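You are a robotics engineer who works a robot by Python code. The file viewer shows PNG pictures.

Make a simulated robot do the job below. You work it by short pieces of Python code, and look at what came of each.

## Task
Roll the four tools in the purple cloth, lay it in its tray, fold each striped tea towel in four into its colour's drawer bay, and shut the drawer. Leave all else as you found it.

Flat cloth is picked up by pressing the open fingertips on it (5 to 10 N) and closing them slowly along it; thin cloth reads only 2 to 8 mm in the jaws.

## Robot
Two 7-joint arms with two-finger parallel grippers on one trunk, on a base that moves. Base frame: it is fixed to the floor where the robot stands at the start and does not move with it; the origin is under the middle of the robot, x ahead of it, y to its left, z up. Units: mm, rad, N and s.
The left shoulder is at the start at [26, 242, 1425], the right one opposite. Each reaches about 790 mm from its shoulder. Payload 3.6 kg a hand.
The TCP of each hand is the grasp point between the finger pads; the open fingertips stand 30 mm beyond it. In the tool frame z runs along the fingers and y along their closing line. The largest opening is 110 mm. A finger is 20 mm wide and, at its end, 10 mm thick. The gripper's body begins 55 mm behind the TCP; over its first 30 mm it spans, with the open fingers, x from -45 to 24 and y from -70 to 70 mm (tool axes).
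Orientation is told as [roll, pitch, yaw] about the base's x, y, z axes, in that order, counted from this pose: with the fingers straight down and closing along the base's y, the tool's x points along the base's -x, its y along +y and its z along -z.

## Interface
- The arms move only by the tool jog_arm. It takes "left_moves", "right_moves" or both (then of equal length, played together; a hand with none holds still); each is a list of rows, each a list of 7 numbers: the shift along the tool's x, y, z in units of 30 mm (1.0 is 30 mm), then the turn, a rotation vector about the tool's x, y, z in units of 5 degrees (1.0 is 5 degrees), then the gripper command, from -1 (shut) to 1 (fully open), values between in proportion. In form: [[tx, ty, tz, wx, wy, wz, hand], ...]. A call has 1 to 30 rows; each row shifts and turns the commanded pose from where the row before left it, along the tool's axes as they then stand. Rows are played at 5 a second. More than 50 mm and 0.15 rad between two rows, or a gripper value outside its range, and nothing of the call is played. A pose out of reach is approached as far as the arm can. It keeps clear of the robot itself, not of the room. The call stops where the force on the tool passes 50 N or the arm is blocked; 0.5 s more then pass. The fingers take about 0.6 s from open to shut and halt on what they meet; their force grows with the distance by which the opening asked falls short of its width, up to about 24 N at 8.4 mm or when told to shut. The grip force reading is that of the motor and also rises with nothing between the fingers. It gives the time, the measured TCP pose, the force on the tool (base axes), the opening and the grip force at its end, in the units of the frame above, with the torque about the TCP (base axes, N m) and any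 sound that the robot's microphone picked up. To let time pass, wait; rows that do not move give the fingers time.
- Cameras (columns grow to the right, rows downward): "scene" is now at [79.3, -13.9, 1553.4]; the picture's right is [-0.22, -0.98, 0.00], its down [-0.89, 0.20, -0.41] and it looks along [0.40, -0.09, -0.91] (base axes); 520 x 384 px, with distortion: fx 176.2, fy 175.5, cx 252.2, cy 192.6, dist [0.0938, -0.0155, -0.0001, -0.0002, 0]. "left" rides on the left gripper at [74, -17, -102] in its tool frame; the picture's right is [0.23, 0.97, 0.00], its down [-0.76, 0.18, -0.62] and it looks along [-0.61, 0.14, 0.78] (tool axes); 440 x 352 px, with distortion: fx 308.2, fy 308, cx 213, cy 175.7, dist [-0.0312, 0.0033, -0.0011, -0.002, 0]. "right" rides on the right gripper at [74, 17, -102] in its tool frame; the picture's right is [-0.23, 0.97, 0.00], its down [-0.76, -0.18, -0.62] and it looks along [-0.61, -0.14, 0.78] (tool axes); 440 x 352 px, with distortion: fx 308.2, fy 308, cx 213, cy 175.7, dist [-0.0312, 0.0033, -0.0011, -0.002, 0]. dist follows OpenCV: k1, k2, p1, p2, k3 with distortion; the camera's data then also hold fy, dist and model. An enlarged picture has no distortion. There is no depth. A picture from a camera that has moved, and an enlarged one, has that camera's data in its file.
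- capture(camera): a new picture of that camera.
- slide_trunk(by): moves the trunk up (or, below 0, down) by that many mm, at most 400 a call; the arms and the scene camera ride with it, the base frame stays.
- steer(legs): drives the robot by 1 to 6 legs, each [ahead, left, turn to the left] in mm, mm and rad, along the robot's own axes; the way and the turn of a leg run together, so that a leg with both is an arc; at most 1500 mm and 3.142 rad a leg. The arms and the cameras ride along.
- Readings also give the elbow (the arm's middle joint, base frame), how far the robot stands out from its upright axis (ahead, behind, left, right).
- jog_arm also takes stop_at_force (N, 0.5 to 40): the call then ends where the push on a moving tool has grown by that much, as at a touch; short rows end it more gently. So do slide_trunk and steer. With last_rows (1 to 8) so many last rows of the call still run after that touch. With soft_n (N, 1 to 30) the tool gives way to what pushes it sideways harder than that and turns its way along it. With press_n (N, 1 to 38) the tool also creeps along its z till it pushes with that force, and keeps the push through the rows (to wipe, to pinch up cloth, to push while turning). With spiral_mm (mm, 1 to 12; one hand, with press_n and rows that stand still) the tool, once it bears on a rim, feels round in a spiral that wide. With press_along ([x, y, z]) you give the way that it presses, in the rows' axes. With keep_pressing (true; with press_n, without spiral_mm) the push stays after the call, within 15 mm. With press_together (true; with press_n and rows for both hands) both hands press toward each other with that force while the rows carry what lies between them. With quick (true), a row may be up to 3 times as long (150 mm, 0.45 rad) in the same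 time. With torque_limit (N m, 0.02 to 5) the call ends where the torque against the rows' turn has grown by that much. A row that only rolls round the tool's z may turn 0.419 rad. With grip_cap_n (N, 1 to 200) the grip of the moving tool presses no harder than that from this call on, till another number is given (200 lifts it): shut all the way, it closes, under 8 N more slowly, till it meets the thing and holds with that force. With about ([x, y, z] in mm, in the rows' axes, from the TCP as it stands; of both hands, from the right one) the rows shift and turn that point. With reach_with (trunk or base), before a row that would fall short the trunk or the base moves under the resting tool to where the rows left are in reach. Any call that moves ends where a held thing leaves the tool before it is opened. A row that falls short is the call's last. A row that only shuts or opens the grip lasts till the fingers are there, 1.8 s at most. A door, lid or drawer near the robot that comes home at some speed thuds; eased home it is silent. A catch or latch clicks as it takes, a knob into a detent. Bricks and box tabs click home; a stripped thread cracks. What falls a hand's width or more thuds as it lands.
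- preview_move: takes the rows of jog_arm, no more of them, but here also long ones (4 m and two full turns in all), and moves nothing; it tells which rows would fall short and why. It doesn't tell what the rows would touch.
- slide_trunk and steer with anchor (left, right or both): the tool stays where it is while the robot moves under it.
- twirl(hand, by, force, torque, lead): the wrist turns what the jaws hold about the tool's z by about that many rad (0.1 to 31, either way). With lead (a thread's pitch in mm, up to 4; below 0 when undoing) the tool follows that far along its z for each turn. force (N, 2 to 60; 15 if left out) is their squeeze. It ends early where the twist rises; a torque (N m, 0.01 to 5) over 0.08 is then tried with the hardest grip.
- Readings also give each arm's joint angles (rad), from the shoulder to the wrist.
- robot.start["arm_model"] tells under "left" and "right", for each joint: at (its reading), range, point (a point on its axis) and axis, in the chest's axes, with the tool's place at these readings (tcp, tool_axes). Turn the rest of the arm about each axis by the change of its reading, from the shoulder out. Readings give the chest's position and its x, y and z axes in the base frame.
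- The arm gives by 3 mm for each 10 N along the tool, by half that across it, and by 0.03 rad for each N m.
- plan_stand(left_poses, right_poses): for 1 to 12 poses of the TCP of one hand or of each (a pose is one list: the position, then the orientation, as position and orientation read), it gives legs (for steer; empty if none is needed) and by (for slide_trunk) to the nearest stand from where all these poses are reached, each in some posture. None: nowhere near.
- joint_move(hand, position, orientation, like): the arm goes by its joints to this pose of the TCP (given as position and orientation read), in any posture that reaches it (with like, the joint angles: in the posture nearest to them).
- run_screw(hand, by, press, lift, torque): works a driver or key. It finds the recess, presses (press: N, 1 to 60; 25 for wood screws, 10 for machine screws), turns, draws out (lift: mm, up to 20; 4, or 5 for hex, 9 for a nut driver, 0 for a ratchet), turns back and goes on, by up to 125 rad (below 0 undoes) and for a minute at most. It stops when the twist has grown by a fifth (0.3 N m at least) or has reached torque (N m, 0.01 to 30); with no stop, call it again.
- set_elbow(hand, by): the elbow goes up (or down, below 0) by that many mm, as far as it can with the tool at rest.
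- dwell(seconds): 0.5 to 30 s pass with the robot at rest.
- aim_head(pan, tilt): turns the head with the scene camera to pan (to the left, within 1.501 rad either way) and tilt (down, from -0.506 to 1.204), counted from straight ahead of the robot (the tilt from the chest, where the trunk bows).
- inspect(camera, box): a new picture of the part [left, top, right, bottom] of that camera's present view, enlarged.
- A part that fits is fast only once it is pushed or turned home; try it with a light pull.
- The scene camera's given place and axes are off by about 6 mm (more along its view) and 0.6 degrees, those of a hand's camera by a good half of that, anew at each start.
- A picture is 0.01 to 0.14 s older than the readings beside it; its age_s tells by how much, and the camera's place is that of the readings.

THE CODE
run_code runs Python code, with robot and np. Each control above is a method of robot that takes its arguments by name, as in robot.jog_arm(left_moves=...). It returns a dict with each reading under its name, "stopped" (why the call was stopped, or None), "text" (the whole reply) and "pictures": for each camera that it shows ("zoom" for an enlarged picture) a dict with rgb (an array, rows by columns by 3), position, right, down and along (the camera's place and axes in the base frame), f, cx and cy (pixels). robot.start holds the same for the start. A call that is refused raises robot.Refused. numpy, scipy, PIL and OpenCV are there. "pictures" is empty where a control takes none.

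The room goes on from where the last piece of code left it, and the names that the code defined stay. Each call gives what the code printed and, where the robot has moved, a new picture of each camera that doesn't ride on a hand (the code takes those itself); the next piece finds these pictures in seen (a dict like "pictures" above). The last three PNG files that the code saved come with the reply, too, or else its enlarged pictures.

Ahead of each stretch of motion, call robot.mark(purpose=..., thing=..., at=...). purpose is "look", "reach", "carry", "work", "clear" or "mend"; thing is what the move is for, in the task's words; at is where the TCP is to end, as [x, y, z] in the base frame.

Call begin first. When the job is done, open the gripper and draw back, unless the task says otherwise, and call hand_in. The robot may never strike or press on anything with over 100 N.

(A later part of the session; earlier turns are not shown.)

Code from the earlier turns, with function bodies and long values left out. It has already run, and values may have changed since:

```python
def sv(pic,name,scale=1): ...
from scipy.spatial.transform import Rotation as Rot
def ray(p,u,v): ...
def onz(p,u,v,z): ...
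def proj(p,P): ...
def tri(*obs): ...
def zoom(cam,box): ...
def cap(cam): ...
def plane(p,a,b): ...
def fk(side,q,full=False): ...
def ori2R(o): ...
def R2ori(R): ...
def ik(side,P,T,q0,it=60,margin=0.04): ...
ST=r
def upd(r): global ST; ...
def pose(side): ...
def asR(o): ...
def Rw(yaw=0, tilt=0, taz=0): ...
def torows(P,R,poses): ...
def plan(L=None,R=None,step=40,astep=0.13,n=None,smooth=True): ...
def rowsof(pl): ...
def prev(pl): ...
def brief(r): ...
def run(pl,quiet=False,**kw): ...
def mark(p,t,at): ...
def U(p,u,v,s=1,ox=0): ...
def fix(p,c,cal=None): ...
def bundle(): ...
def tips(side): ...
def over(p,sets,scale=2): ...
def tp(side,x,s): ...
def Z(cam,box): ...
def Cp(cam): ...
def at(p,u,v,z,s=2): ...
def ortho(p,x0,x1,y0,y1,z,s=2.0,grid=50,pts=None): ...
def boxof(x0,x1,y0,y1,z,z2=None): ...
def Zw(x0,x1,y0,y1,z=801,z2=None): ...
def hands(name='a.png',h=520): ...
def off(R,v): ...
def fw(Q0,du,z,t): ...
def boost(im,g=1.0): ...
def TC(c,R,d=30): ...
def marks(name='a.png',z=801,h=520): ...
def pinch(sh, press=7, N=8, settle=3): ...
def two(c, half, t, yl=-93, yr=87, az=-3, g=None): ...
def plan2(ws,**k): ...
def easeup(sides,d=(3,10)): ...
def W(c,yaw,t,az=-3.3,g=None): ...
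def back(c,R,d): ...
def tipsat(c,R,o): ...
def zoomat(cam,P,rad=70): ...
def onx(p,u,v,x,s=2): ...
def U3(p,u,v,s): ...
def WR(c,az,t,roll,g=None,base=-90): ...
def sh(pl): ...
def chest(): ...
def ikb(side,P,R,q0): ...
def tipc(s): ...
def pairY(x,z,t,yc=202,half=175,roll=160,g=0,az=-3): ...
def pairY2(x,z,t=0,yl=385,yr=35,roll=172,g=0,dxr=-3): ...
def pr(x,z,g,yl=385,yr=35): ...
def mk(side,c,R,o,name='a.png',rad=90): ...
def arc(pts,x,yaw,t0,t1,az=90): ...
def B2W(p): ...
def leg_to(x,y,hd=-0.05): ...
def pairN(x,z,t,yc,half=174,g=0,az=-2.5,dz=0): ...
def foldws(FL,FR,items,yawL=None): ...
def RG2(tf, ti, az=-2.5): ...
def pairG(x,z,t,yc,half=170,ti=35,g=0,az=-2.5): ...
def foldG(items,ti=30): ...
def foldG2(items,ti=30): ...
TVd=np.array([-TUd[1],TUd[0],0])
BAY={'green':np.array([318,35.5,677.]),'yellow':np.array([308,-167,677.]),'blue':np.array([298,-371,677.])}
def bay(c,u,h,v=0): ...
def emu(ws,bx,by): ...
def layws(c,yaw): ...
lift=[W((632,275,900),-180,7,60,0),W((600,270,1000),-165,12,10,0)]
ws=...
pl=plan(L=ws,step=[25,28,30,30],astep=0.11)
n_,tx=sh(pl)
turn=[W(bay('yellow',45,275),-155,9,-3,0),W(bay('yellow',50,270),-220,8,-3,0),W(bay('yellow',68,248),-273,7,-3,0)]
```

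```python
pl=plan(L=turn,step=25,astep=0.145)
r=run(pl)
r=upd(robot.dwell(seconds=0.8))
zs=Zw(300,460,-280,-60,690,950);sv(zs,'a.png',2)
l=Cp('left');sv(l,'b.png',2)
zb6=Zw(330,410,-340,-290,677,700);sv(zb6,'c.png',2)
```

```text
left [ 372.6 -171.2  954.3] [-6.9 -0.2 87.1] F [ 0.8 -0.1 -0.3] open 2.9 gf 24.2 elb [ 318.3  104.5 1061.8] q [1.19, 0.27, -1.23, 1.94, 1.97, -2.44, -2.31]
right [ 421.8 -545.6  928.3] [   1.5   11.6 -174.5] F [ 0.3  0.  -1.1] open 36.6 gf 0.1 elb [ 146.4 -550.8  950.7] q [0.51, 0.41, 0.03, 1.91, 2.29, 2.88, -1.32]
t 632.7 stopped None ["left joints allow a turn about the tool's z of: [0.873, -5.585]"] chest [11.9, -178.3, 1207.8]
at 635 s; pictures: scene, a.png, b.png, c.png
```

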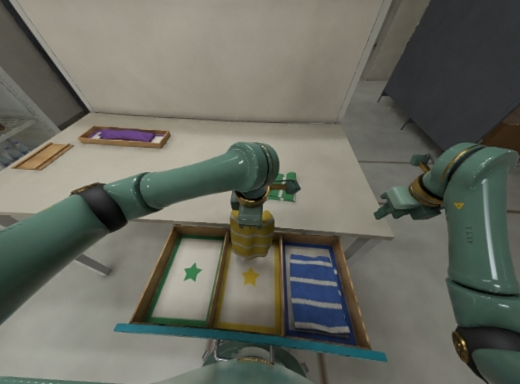

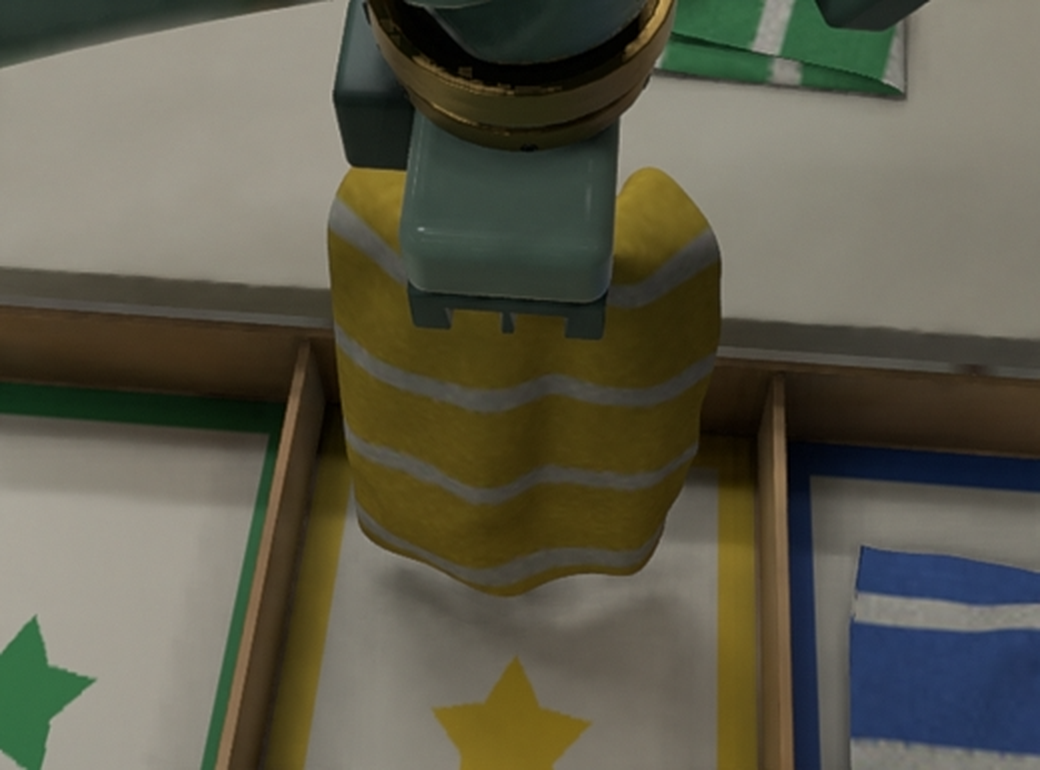

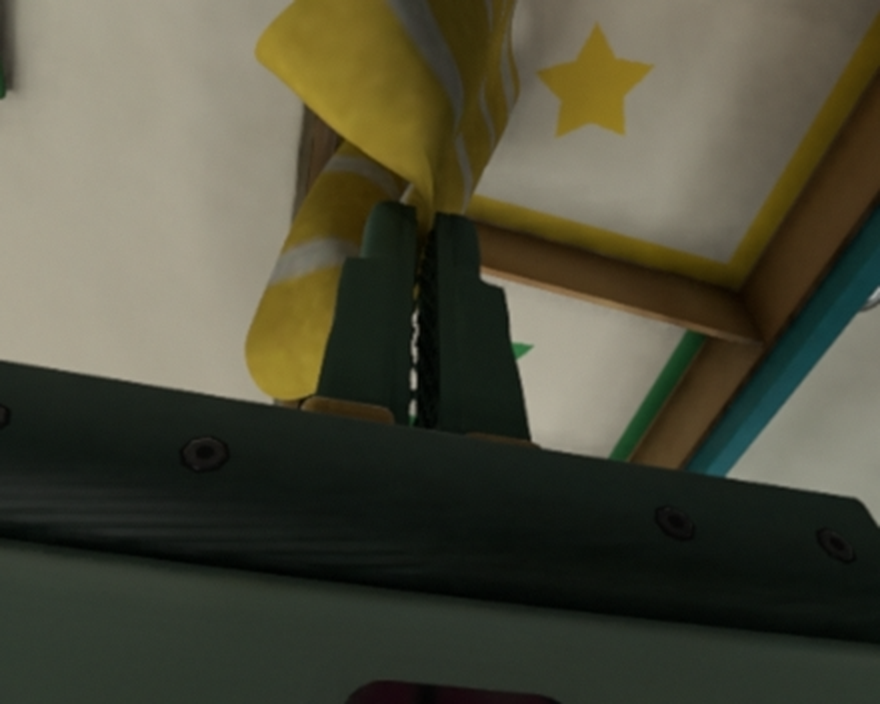

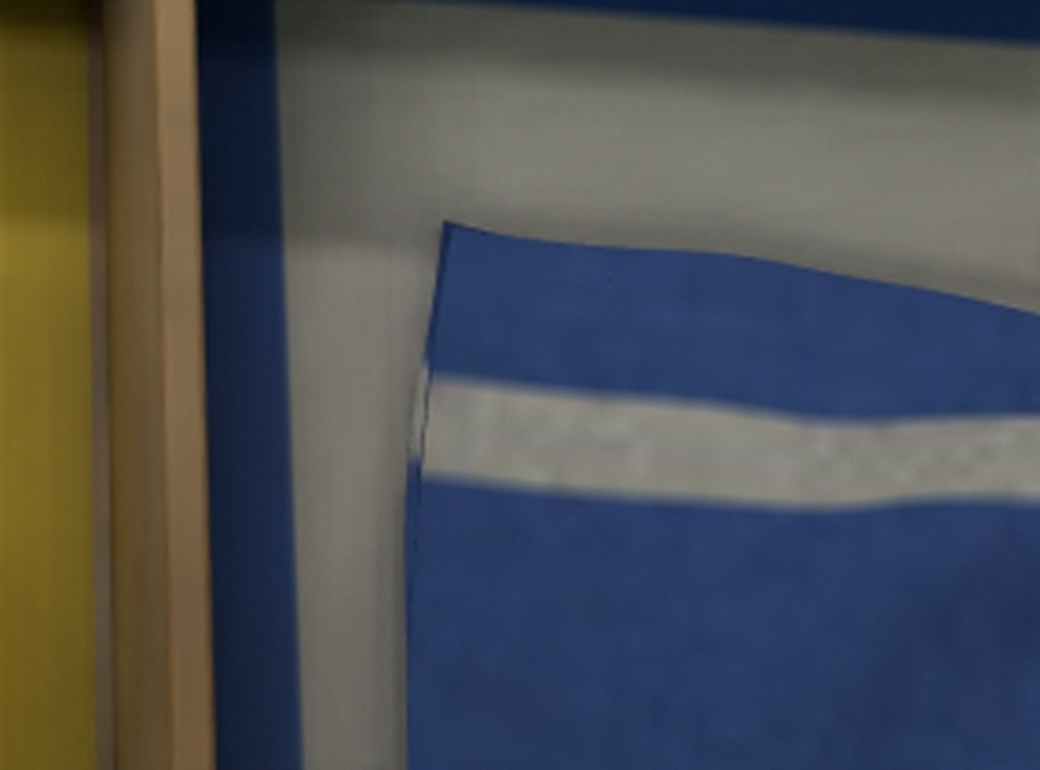

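```python
a_,b_=at(zs,358,525,752),at(zs,655,560,752);print(a_,b_,at(zs,505,595,745),((a_+b_)/2-BAY['yellow'])@TVd)
ws=[W(bay('yellow',104,212),-273,5,-3,0),W(bay('yellow',100,195),-273,5,-3,0),W(bay('yellow',62,165),-273,4,-3,0),W(bay('yellow',-22,90),-273,2,-3,0),W(bay('yellow',-68,42),-273,0,-3,0)]
pl=plan(L=ws,step=[18,18,24,24,18]);n_,tx=sh(pl);print(n_,tx)
if 'every' in tx:
    r=run(pl)
    zs=Zw(160,460,-280,-60,677,740);sv(zs,'a.png',2)
    l=Cp('left');sv(l,'b.png',2)
```

```text
[ 366.1 -103.4  752. ] [ 355.7 -218.5  752. ] [ 343.2 -161.4  745. ] 8.903361513346004
15 every row is in reach
left [ 240.  -164.1  749.7] [-0.3  0.3 87. ] F [0.5 0.1 0.2] open 2.9 gf 24.5 elb [183.9 124.  928.7] q [0.57, 0.31, -1.33, 1.89, 1.21, -2.08, -2.63]
right [ 421.7 -545.5  928.5] [   1.5   11.6 -174.5] F [-0.2  0.2 -0.3] open 36.6 gf 0.1 elb [ 146.7 -553.   949.1] q [0.51, 0.41, 0.03, 1.91, 2.29, 2.88, -1.32]
t 639.2 stopped None ["left joints allow a turn about the tool's z of: [0.524, -2.793]"] chest [11.7, -178.3, 1207.7]
at 639 s; pictures: scene, a.png, b.png
```

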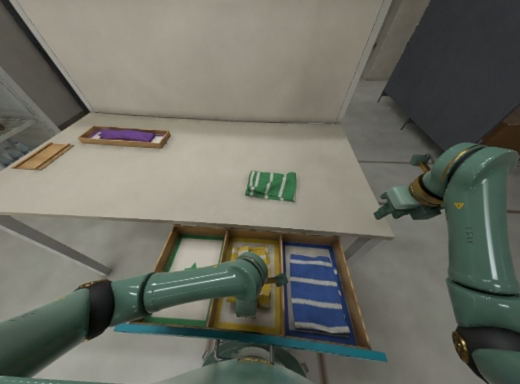

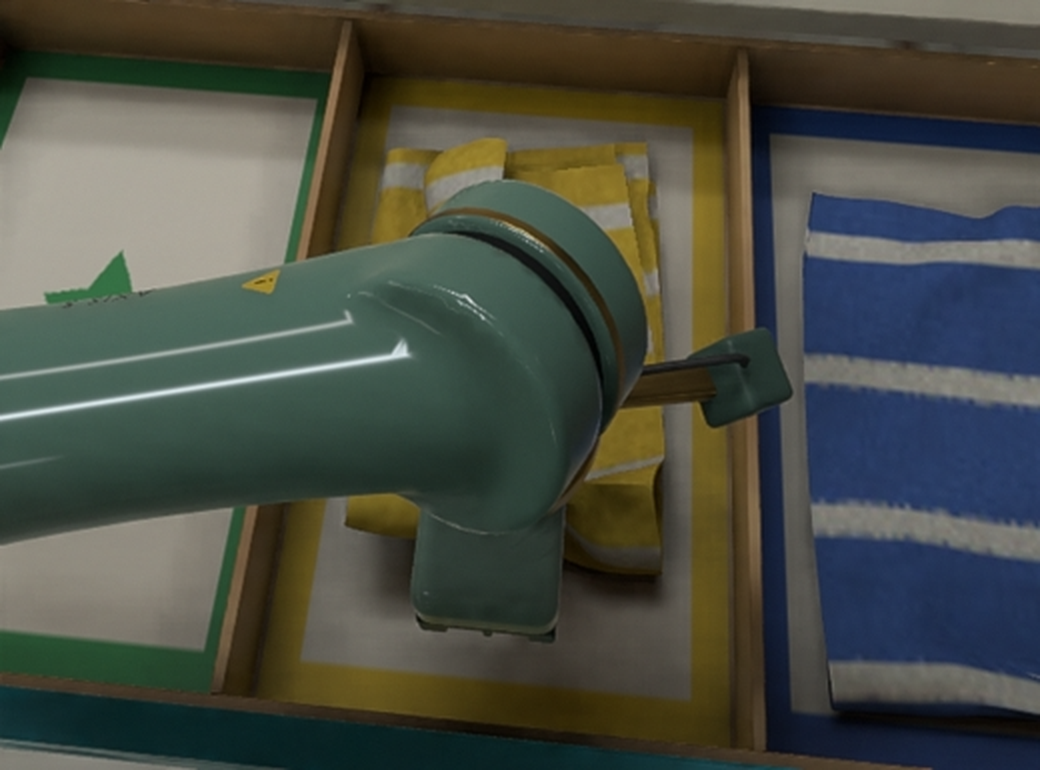

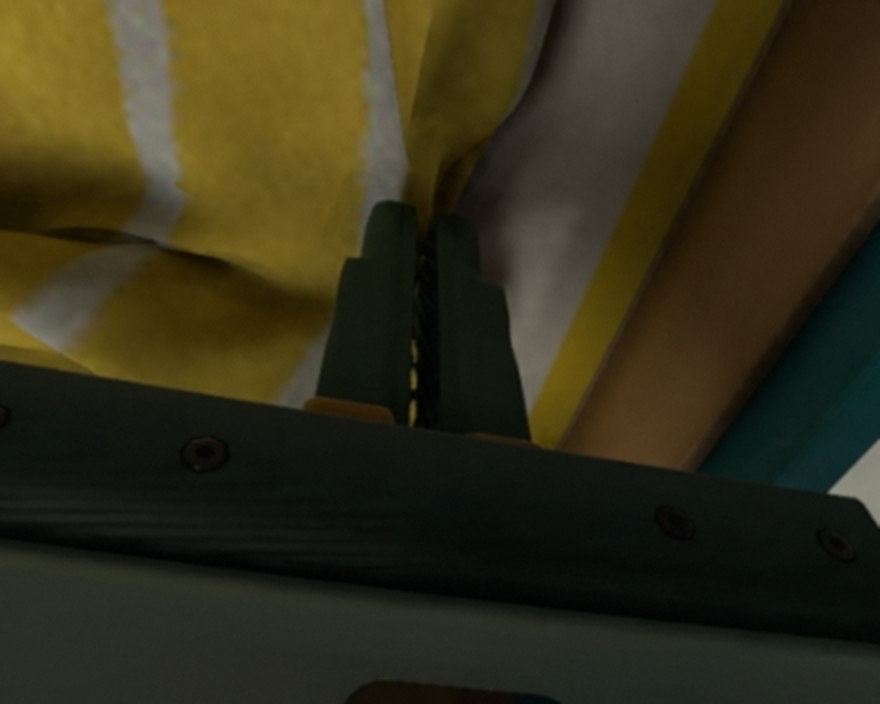

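```python
import inspect
print(pose('left'),pose('right'))
p=Cp('scene'); sv(p,'a.png',2); hands('b.png',704)
```

```text
(array([ 240. , -164.1,  749.7]), array([[-0.1, -1. ,  0. ],
       [-1. ,  0.1, -0. ],
       [ 0. , -0. , -1. ]])) (array([ 421.7, -545.5,  928.5]), array([[ 1. ,  0.1,  0.2],
       [ 0.1, -1. , -0. ],
       [ 0.2,  0. , -1. ]]))
at 639 s; pictures: a.png, b.png
```

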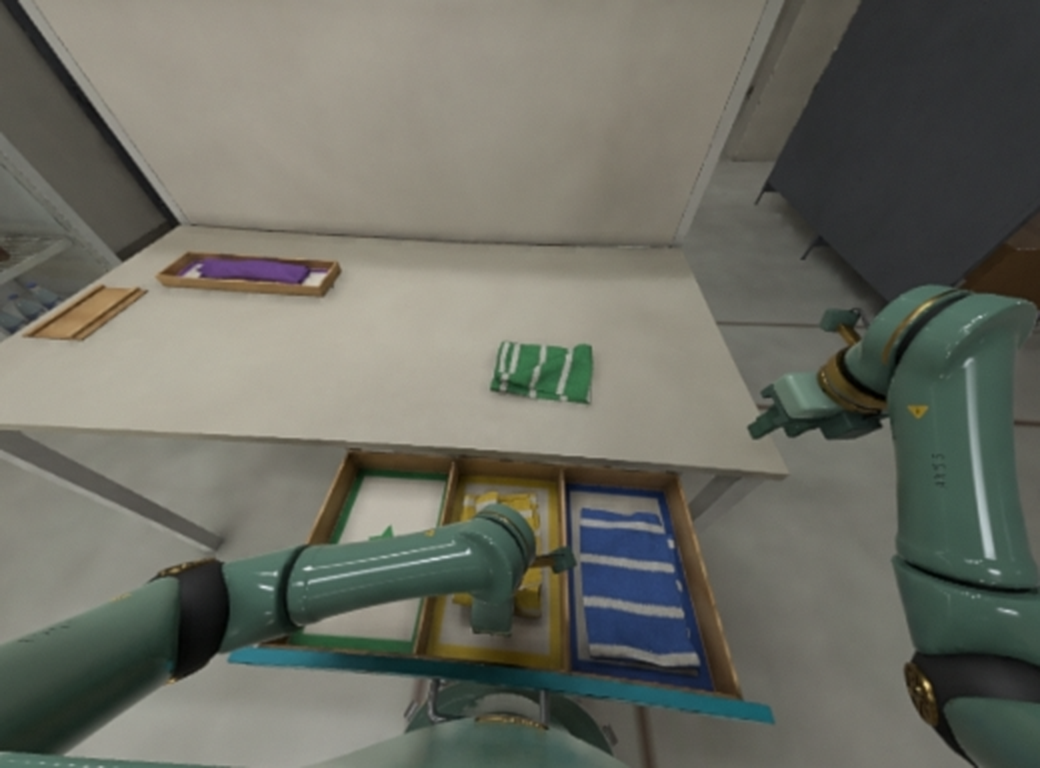

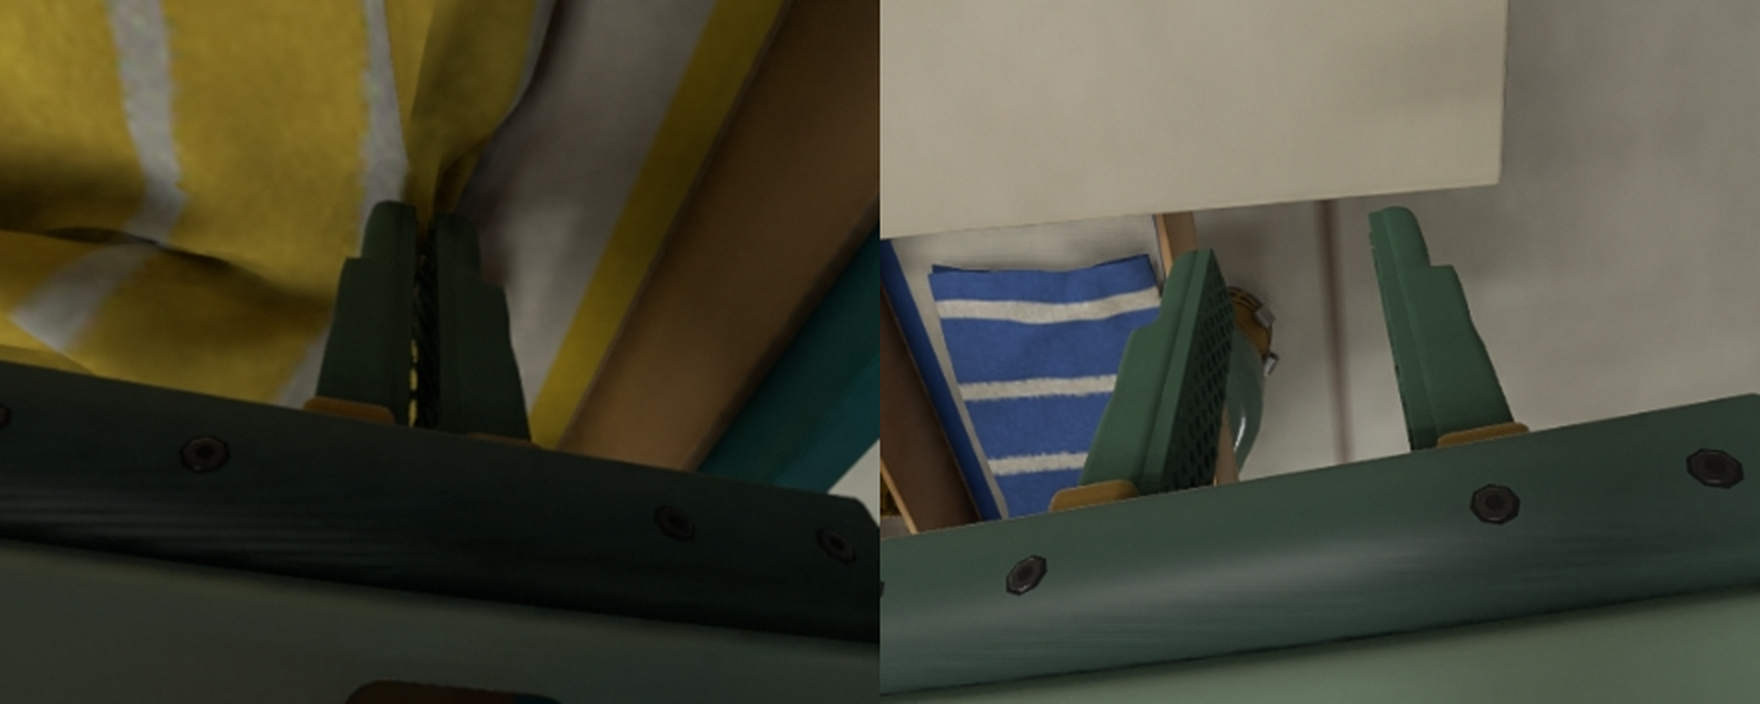

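```python
ws=[W(bay('yellow',-82,26),-273,0,-3,0),W(bay('yellow',-86,23),-273,0,-3,8),W(bay('yellow',-102,20),-273,0,-3,12),W(bay('yellow',-100,75),-273,0,-3,12),W(bay('yellow',-70,150,25),-273,0,-3,12),W(bay('yellow',0,230,130),-273,0,-3,12)]
pl=plan(L=ws,step=[10,4,6,20,30,40],smooth=False);n_,tx=sh(pl);print(n_,tx)
if 'every' in tx:
    mark('carry','yellow tea towel',ws[0][0]);r=run(plan(L=ws[:1],step=10,smooth=False))
    mark('clear','yellow tea towel',ws[-1][0]);r=run(plan(L=ws[1:],step=[4,6,20,30,40],smooth=False))
    p=Cp('scene');z=Zw(150,460,-290,-50,680);sv(z,'a.png',1);hands('b.png',704)
```

```text
18 every row is in reach
left [ 226.7 -161.1  734.9] [ 0.2 -0.1 87.1] F [ 1.3 -1.1  3.4] open 3.1 gf 23.9 elb [174.2 121.6 924.9] q [0.55, 0.31, -1.36, 1.88, 1.15, -2.03, -2.65]
right [ 421.6 -545.6  928.6] [   1.5   11.6 -174.5] F [ 0.6  0.  -0.9] open 36.6 gf 0.0 elb [ 145.5 -551.2  947.8] q [0.51, 0.41, 0.03, 1.91, 2.29, 2.88, -1.32]
t 640.2 stopped None ["left joints allow a turn about the tool's z of: [0.524, -2.793]"] chest [11.5, -178.2, 1207.8]
left [314.8 -38.2 935. ] [ 0.2  0.  87. ] F [-0.6  0.3  0.1] open 11.8 gf 0.0 elb [ 250.   236.6 1052.7] q [1.0, 0.71, -1.11, 2.29, 2.05, -2.39, -2.42]
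right [ 421.7 -545.6  928.3] [   1.5   11.6 -174.5] F [-0.2 -0.4 -0.7] open 36.6 gf 0.0 elb [ 145.5 -551.2  947.8] q [0.51, 0.41, 0.03, 1.91, 2.29, 2.87, -1.32]
t 643.8 stopped None ["left joints allow a turn about the tool's z of: [0.873, -5.585]"] chest [11.8, -178.4, 1207.8]
at 644 s; pictures: scene, a.png, b.png
```

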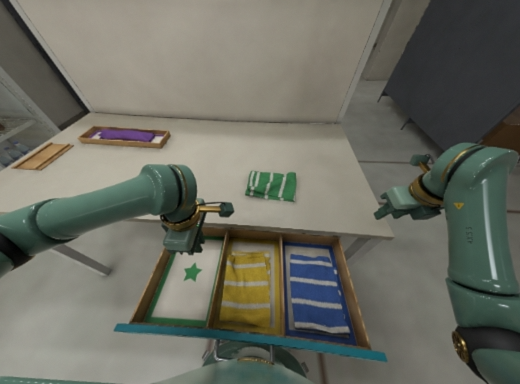

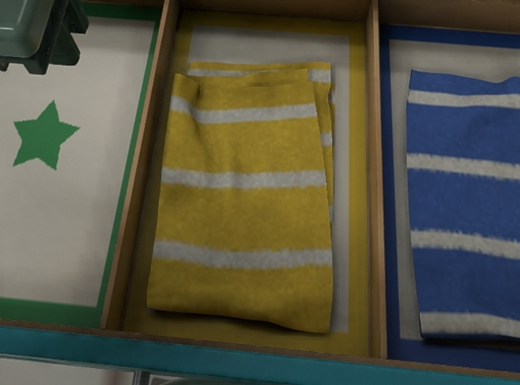

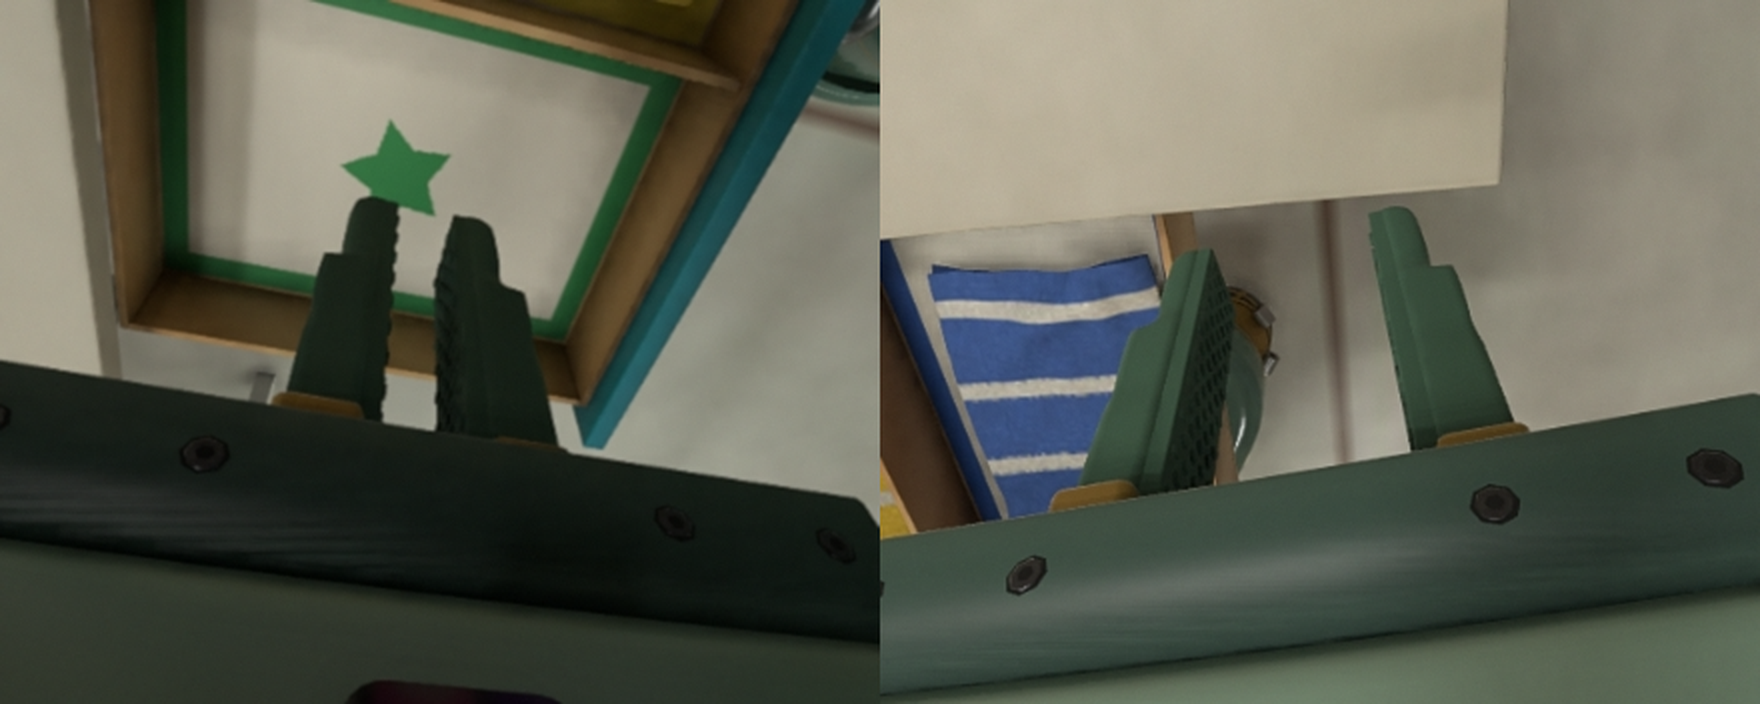

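```python
z=Zw(300,420,-260,-70,685);sv(z,'a.png',2)
z2=Zw(510,740,-380,-110,803);sv(z2,'b.png',2)
ortho(z2,510,740,-380,-110,806,3.5).save('c.png')
```

```text
at 644 s; pictures: a.png, b.png, c.png
```

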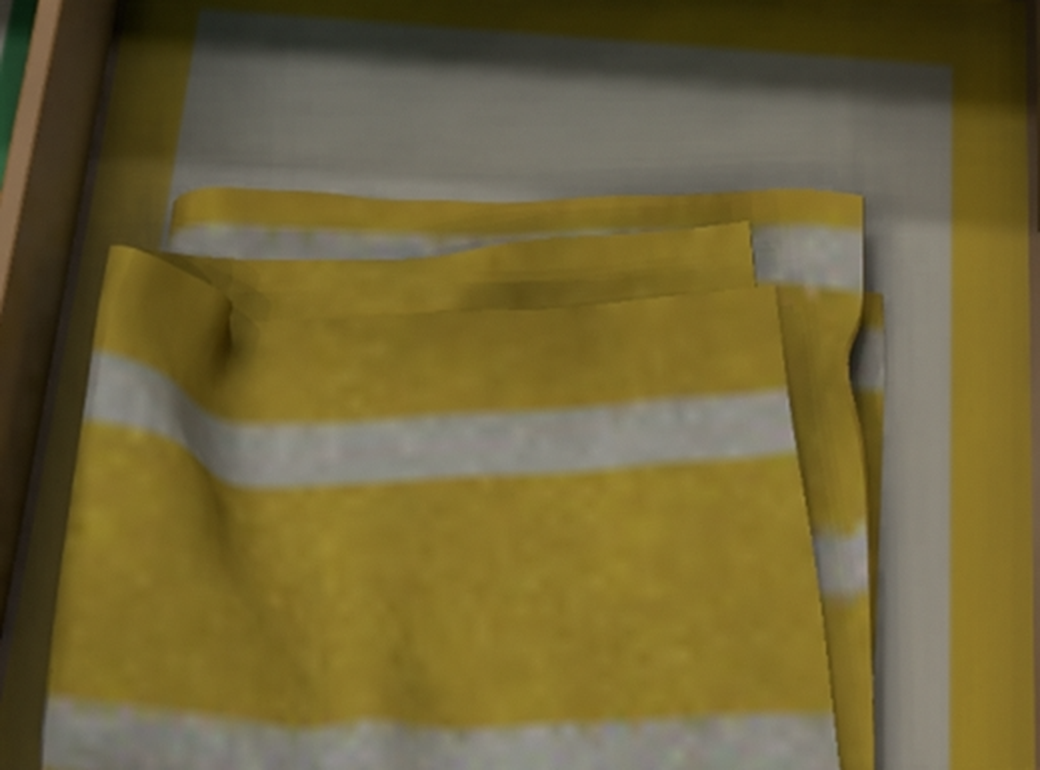

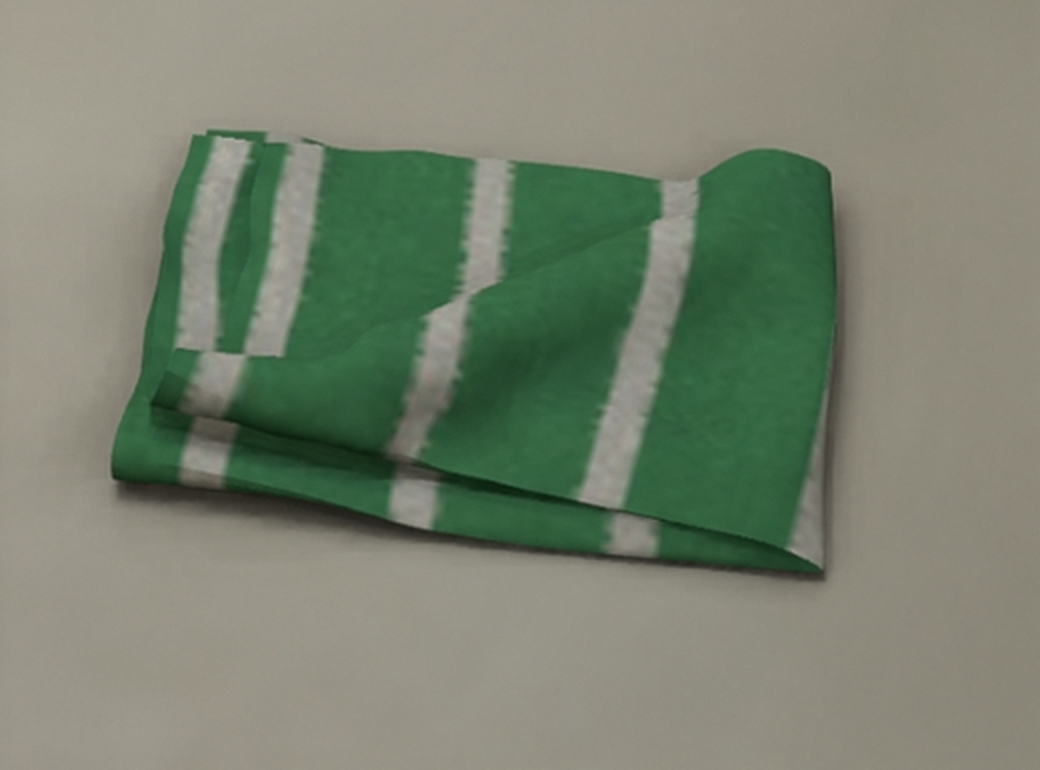

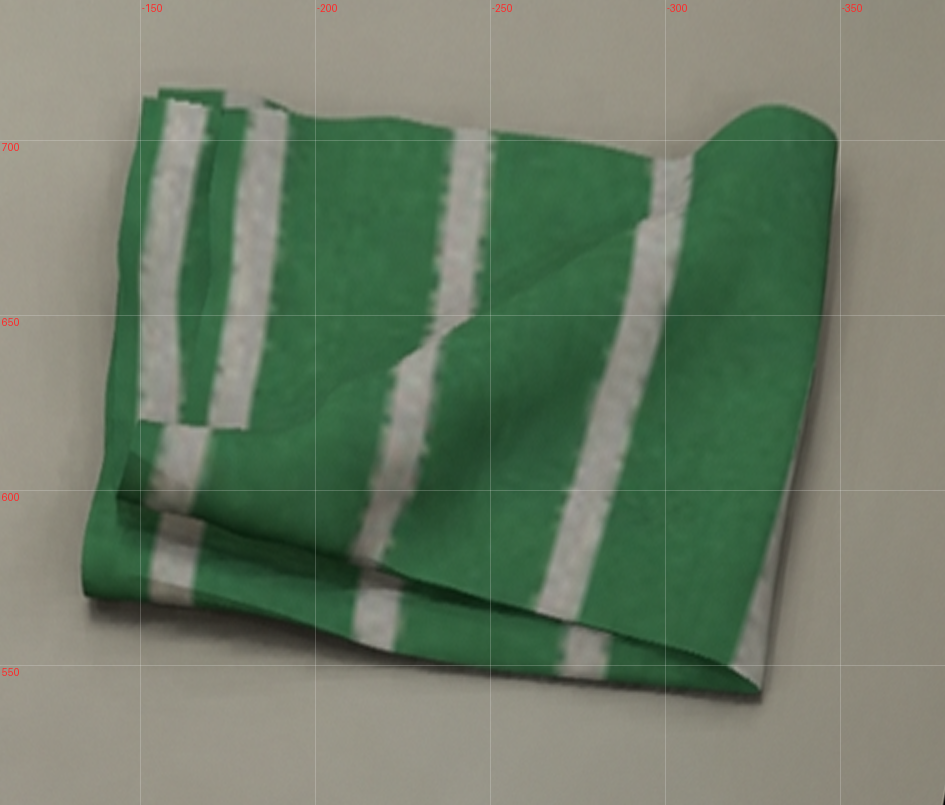

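```python
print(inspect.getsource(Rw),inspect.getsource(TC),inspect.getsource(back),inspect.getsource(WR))
cG=np.array([619,-324,806.])
for tf in (8,10,12,14,16):
    RG=Rot.from_rotvec(np.radians(tf)*np.array([0,-1,0])).as_matrix()@Rw(172,9,82)
    ws=[(TC(cG+[-25,-25,70],RG),RG,38),(TC(cG+[0,0,30],RG),RG,38),(TC(cG,RG),RG,38),(TC(cG+[0,14,-4],RG),RG,38),(TC(cG+[-5,40,90],RG),RG,38),(TC(cG+[-30,80,200],RG),RG,38)]
    print(tf,RG[:,2].round(2),sh(plan(R=ws)))
```

```text
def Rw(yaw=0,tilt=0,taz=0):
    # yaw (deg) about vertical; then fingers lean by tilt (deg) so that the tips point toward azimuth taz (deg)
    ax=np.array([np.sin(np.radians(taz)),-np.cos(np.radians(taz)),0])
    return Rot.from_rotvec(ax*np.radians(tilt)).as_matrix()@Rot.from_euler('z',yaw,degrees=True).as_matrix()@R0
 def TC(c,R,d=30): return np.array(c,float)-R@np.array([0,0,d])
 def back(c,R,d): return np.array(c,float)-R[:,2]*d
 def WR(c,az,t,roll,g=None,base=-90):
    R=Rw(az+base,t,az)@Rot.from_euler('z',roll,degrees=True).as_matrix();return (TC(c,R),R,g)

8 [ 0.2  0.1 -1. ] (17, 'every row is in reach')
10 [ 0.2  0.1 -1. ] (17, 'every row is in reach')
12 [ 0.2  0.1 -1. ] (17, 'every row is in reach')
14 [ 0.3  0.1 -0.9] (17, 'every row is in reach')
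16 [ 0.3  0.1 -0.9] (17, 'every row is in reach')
at 644 s; pictures: scene
```

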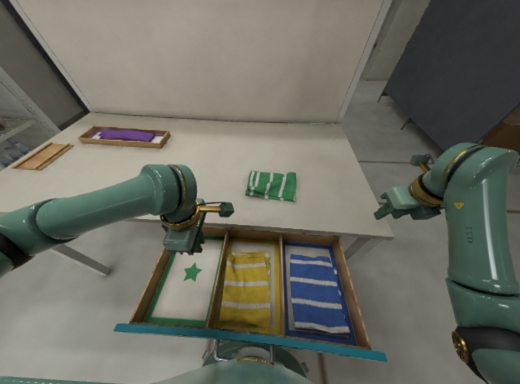

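```python
for tf in (2,5):
    RG=Rot.from_rotvec(np.radians(tf)*np.array([0,-1,0])).as_matrix()@Rw(172,9,82)
    ws=[(TC(cG+[-25,-25,70],RG),RG,38),(TC(cG+[0,0,30],RG),RG,38),(TC(cG,RG),RG,38),(TC(cG+[0,14,-8],RG),RG,38),(TC(cG+[-5,40,90],RG),RG,38),(TC(cG+[-30,80,200],RG),RG,38)]
    print(tf,RG[:,2].round(2),sh(plan(R=ws)))
tf=8
RG=Rot.from_rotvec(np.radians(tf)*np.array([0,-1,0])).as_matrix()@Rw(172,9,82)
ws=[(TC(cG+[-35,-40,75],RG),RG,38),(TC(back(cG,RG,32),RG),RG,38)]
pl=plan(R=ws,step=[40,25]);n_,tx=sh(pl);print(n_,tx)
if 'every' in tx:
    mark('reach','green tea towel',TC(cG,RG));r=run(pl)
    mk('right',cG,RG,38,'a.png',90);z=Zw(530,720,-400,-250,803,850);sv(z,'b.png',2)
```

```text
2 [ 0.1  0.1 -1. ] (17, 'right hand would fall short: row 9, 10 (row 9: the arm is stretched; short by 6.0 mm and 0.0 rad; other posture ok)')
5 [ 0.1  0.1 -1. ] (17, 'right hand would fall short: row 10 (row 10: the arm is stretched; short by 5.0 mm and 0.0 rad; other posture ok)')
9 every row is in reach
left [314.7 -38.2 934.8] [ 0.2  0.  87. ] F [-0.1  1.   0.4] open 11.8 gf 0.1 elb [ 254.9  233.7 1052.2] q [1.0, 0.71, -1.11, 2.29, 2.05, -2.39, -2.42]
right [ 609.1 -332.   865.2] [-10.3   7.8 171.9] F [-0.7  0.4 -1.2] open 37.4 gf 0.1 elb [ 289.4 -361.1 1056. ] q [1.11, -0.26, 0.29, 0.7, 2.36, 1.8, -0.47]
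t 646.2 stopped None ["right joints allow a turn about the tool's z of: [3.491, -2.618]"] chest [11.6, -179.0, 1205.8]
at 646 s; pictures: scene, a.png, b.png
```

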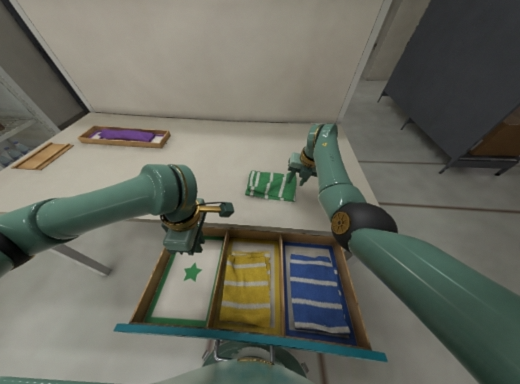

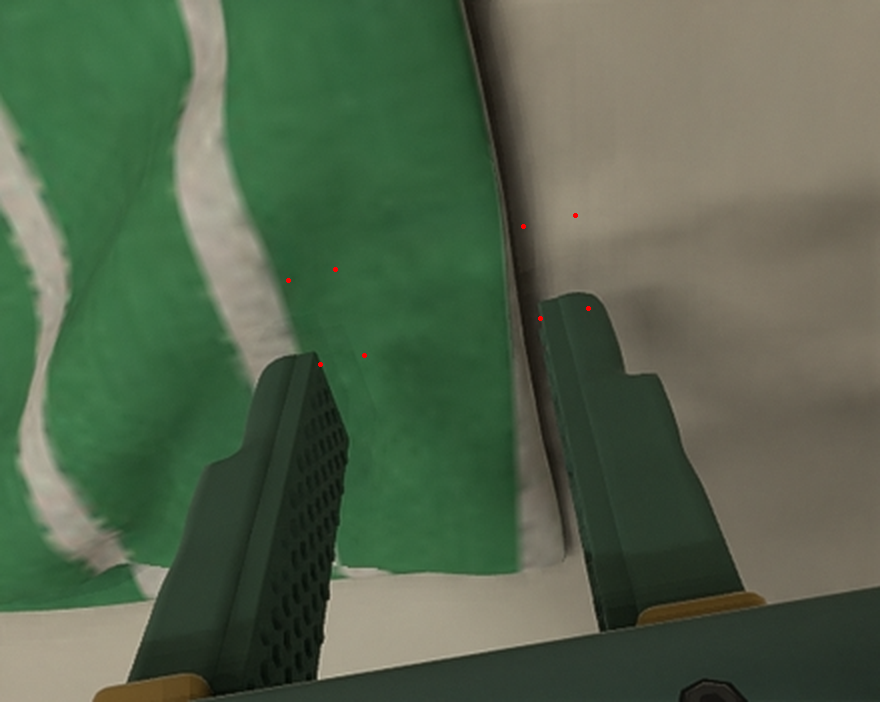

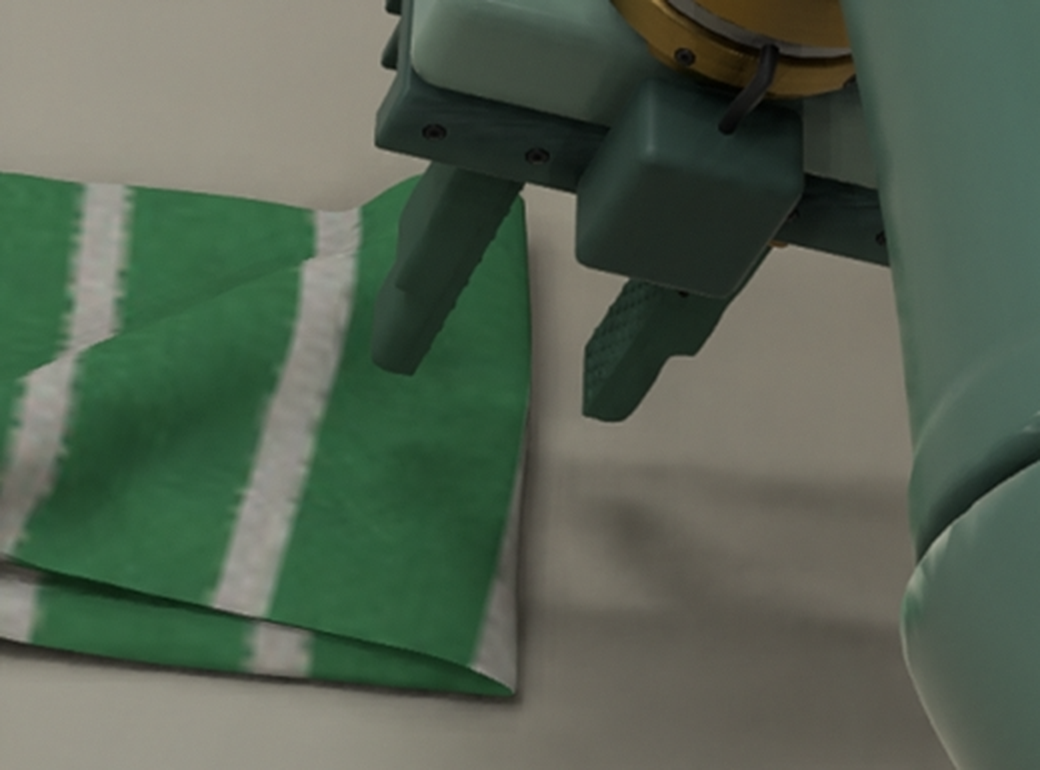

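```python
c1=cG+[0,-0.5,0]
pl=plan(R=[(TC(c1,RG),RG,38)],step=12,smooth=False);print(sh(pl))
r=run(pl)
r=pinch({'right':-17},press=6.5)
print(tipc('right'))
P,_=pose('right');mark('carry','green tea towel',P+[0,0,20])
easeup(['right'],(3,20))
z=Zw(510,740,-390,-110,803,850);sv(z,'a.png',2);hands('b.png',704)
```

```text
(3, 'every row is in reach')
left [314.9 -38.2 934.7] [ 0.2  0.  87. ] F [0.2 0.1 0.5] open 11.8 gf 0.0 elb [ 254.9  233.7 1052.2] q [1.0, 0.71, -1.11, 2.29, 2.05, -2.39, -2.42]
right [ 613.4 -330.3  834.6] [-10.3   7.9 171.9] F [-0.9 -0.3  0.4] open 37.4 gf 0.1 elb [ 298.  -370.3 1071.1] q [1.16, -0.24, 0.36, 0.49, 2.41, 1.59, -0.37]
t 647.4 stopped None ["right joints allow a turn about the tool's z of: [3.316, -2.618]"] chest [11.7, -179.0, 1205.8]
left [313.9 -38.3 933.3] [ 0.2  0.  87. ] F [-0.9  0.1 -0.1] open 11.8 gf 0.0 elb [ 252.2  234.8 1050.6] q [1.0, 0.71, -1.11, 2.29, 2.05, -2.39, -2.42]
right [ 617.7 -311.9  832.9] [-10.    8.1 171.8] F [ 0.7 -1.6  6.3] open 9.1 gf 21.5 elb [ 313.1 -376.1 1103.3] q [1.28, -0.23, 0.39, 0.24, 2.42, 1.42, -0.23]
t 650.4 stopped None ["right joints allow a turn about the tool's z of: [3.142, -2.793]"] chest [12.0, -179.7, 1205.9]
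[ 622.6 -307.4  803.6]
left [313.4 -38.  933.2] [ 0.2  0.  87. ] F [-0.2  1.   0.1] open 11.8 gf 0.0 elb [ 252.2  234.8 1050.6] q [1.0, 0.71, -1.11, 2.29, 2.05, -2.39, -2.42]
right [ 616.9 -311.5  851.6] [-10.1   8.  171.7] F [ 0.4  0.1 -0.5] open 2.6 gf 24.0 elb [ 300.  -363.5 1080.3] q [1.19, -0.26, 0.33, 0.47, 2.41, 1.61, -0.33]
t 652.6 stopped None ["right joints allow a turn about the tool's z of: [3.316, -2.793]"] chest [11.6, -179.4, 1206.0]
at 653 s; pictures: scene, a.png, b.png
```

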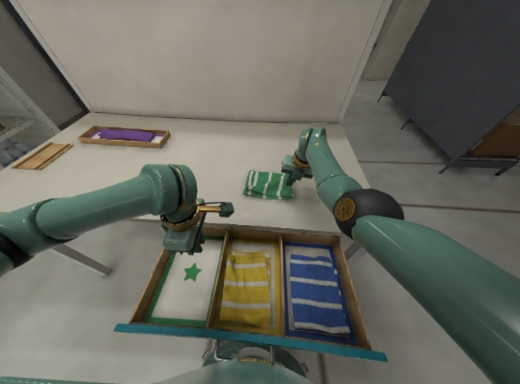

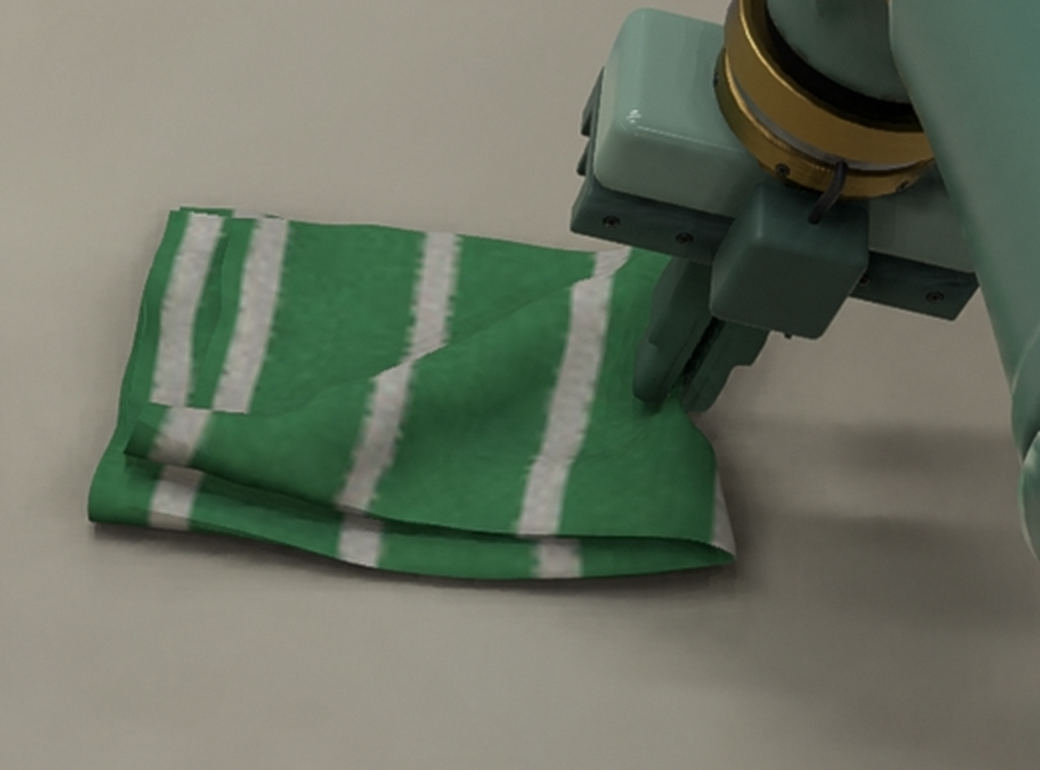

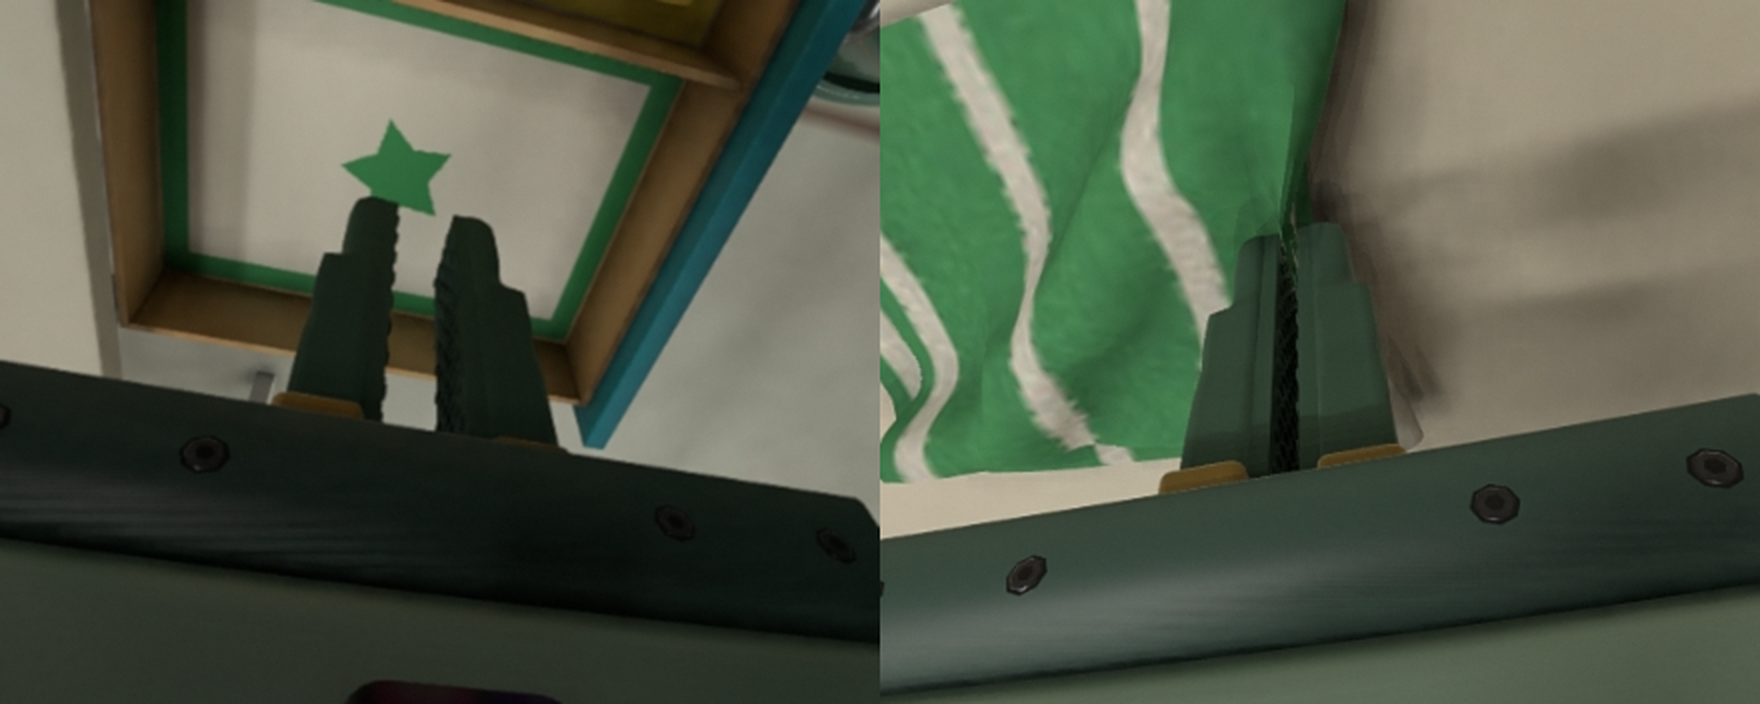

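```python
c0=tipc('right');print(c0)
ws=[(TC(c0+[-4,15,45],RG),RG,0),W(c0+[-15,40,120],172,8,20,0),W(c0+[-40,45,190],165,6,0,0),W([520,-275,1025],150,4,0,0)]
pl=plan(R=ws,step=[15,22,25,30]);n_,tx=sh(pl);print(n_,tx)
if 'every' in tx:
    mark('carry','green tea towel',ws[-1][0]);r=run(pl)
    c=tipc('right');z=zoomat('scene',c+[0,0,-90],150);sv(z,'a.png',2);hands('b.png',704)
```

```text
[ 621.7 -306.9  822.3]
14 every row is in reach
left [313.3 -37.9 933. ] [ 0.2  0.  87.1] F [-0.3  0.   0.3] open 11.8 gf 0.0 elb [ 251.8  233.7 1050.1] q [1.0, 0.71, -1.11, 2.29, 2.05, -2.39, -2.42]
right [ 519.1 -275.1 1054.6] [ -2.    3.7 150.2] F [ 0.7  0.2 -1.5] open 3.0 gf 24.0 elb [ 315.4 -449.1 1107.8] q [1.33, 0.11, -0.8, 1.33, 2.73, 2.87, 0.03]
t 655.9 stopped None ["right joints allow a turn about the tool's z of: [2.967, -3.142]"] chest [11.5, -179.4, 1205.8]
at 657 s; pictures: scene, a.png, b.png
```

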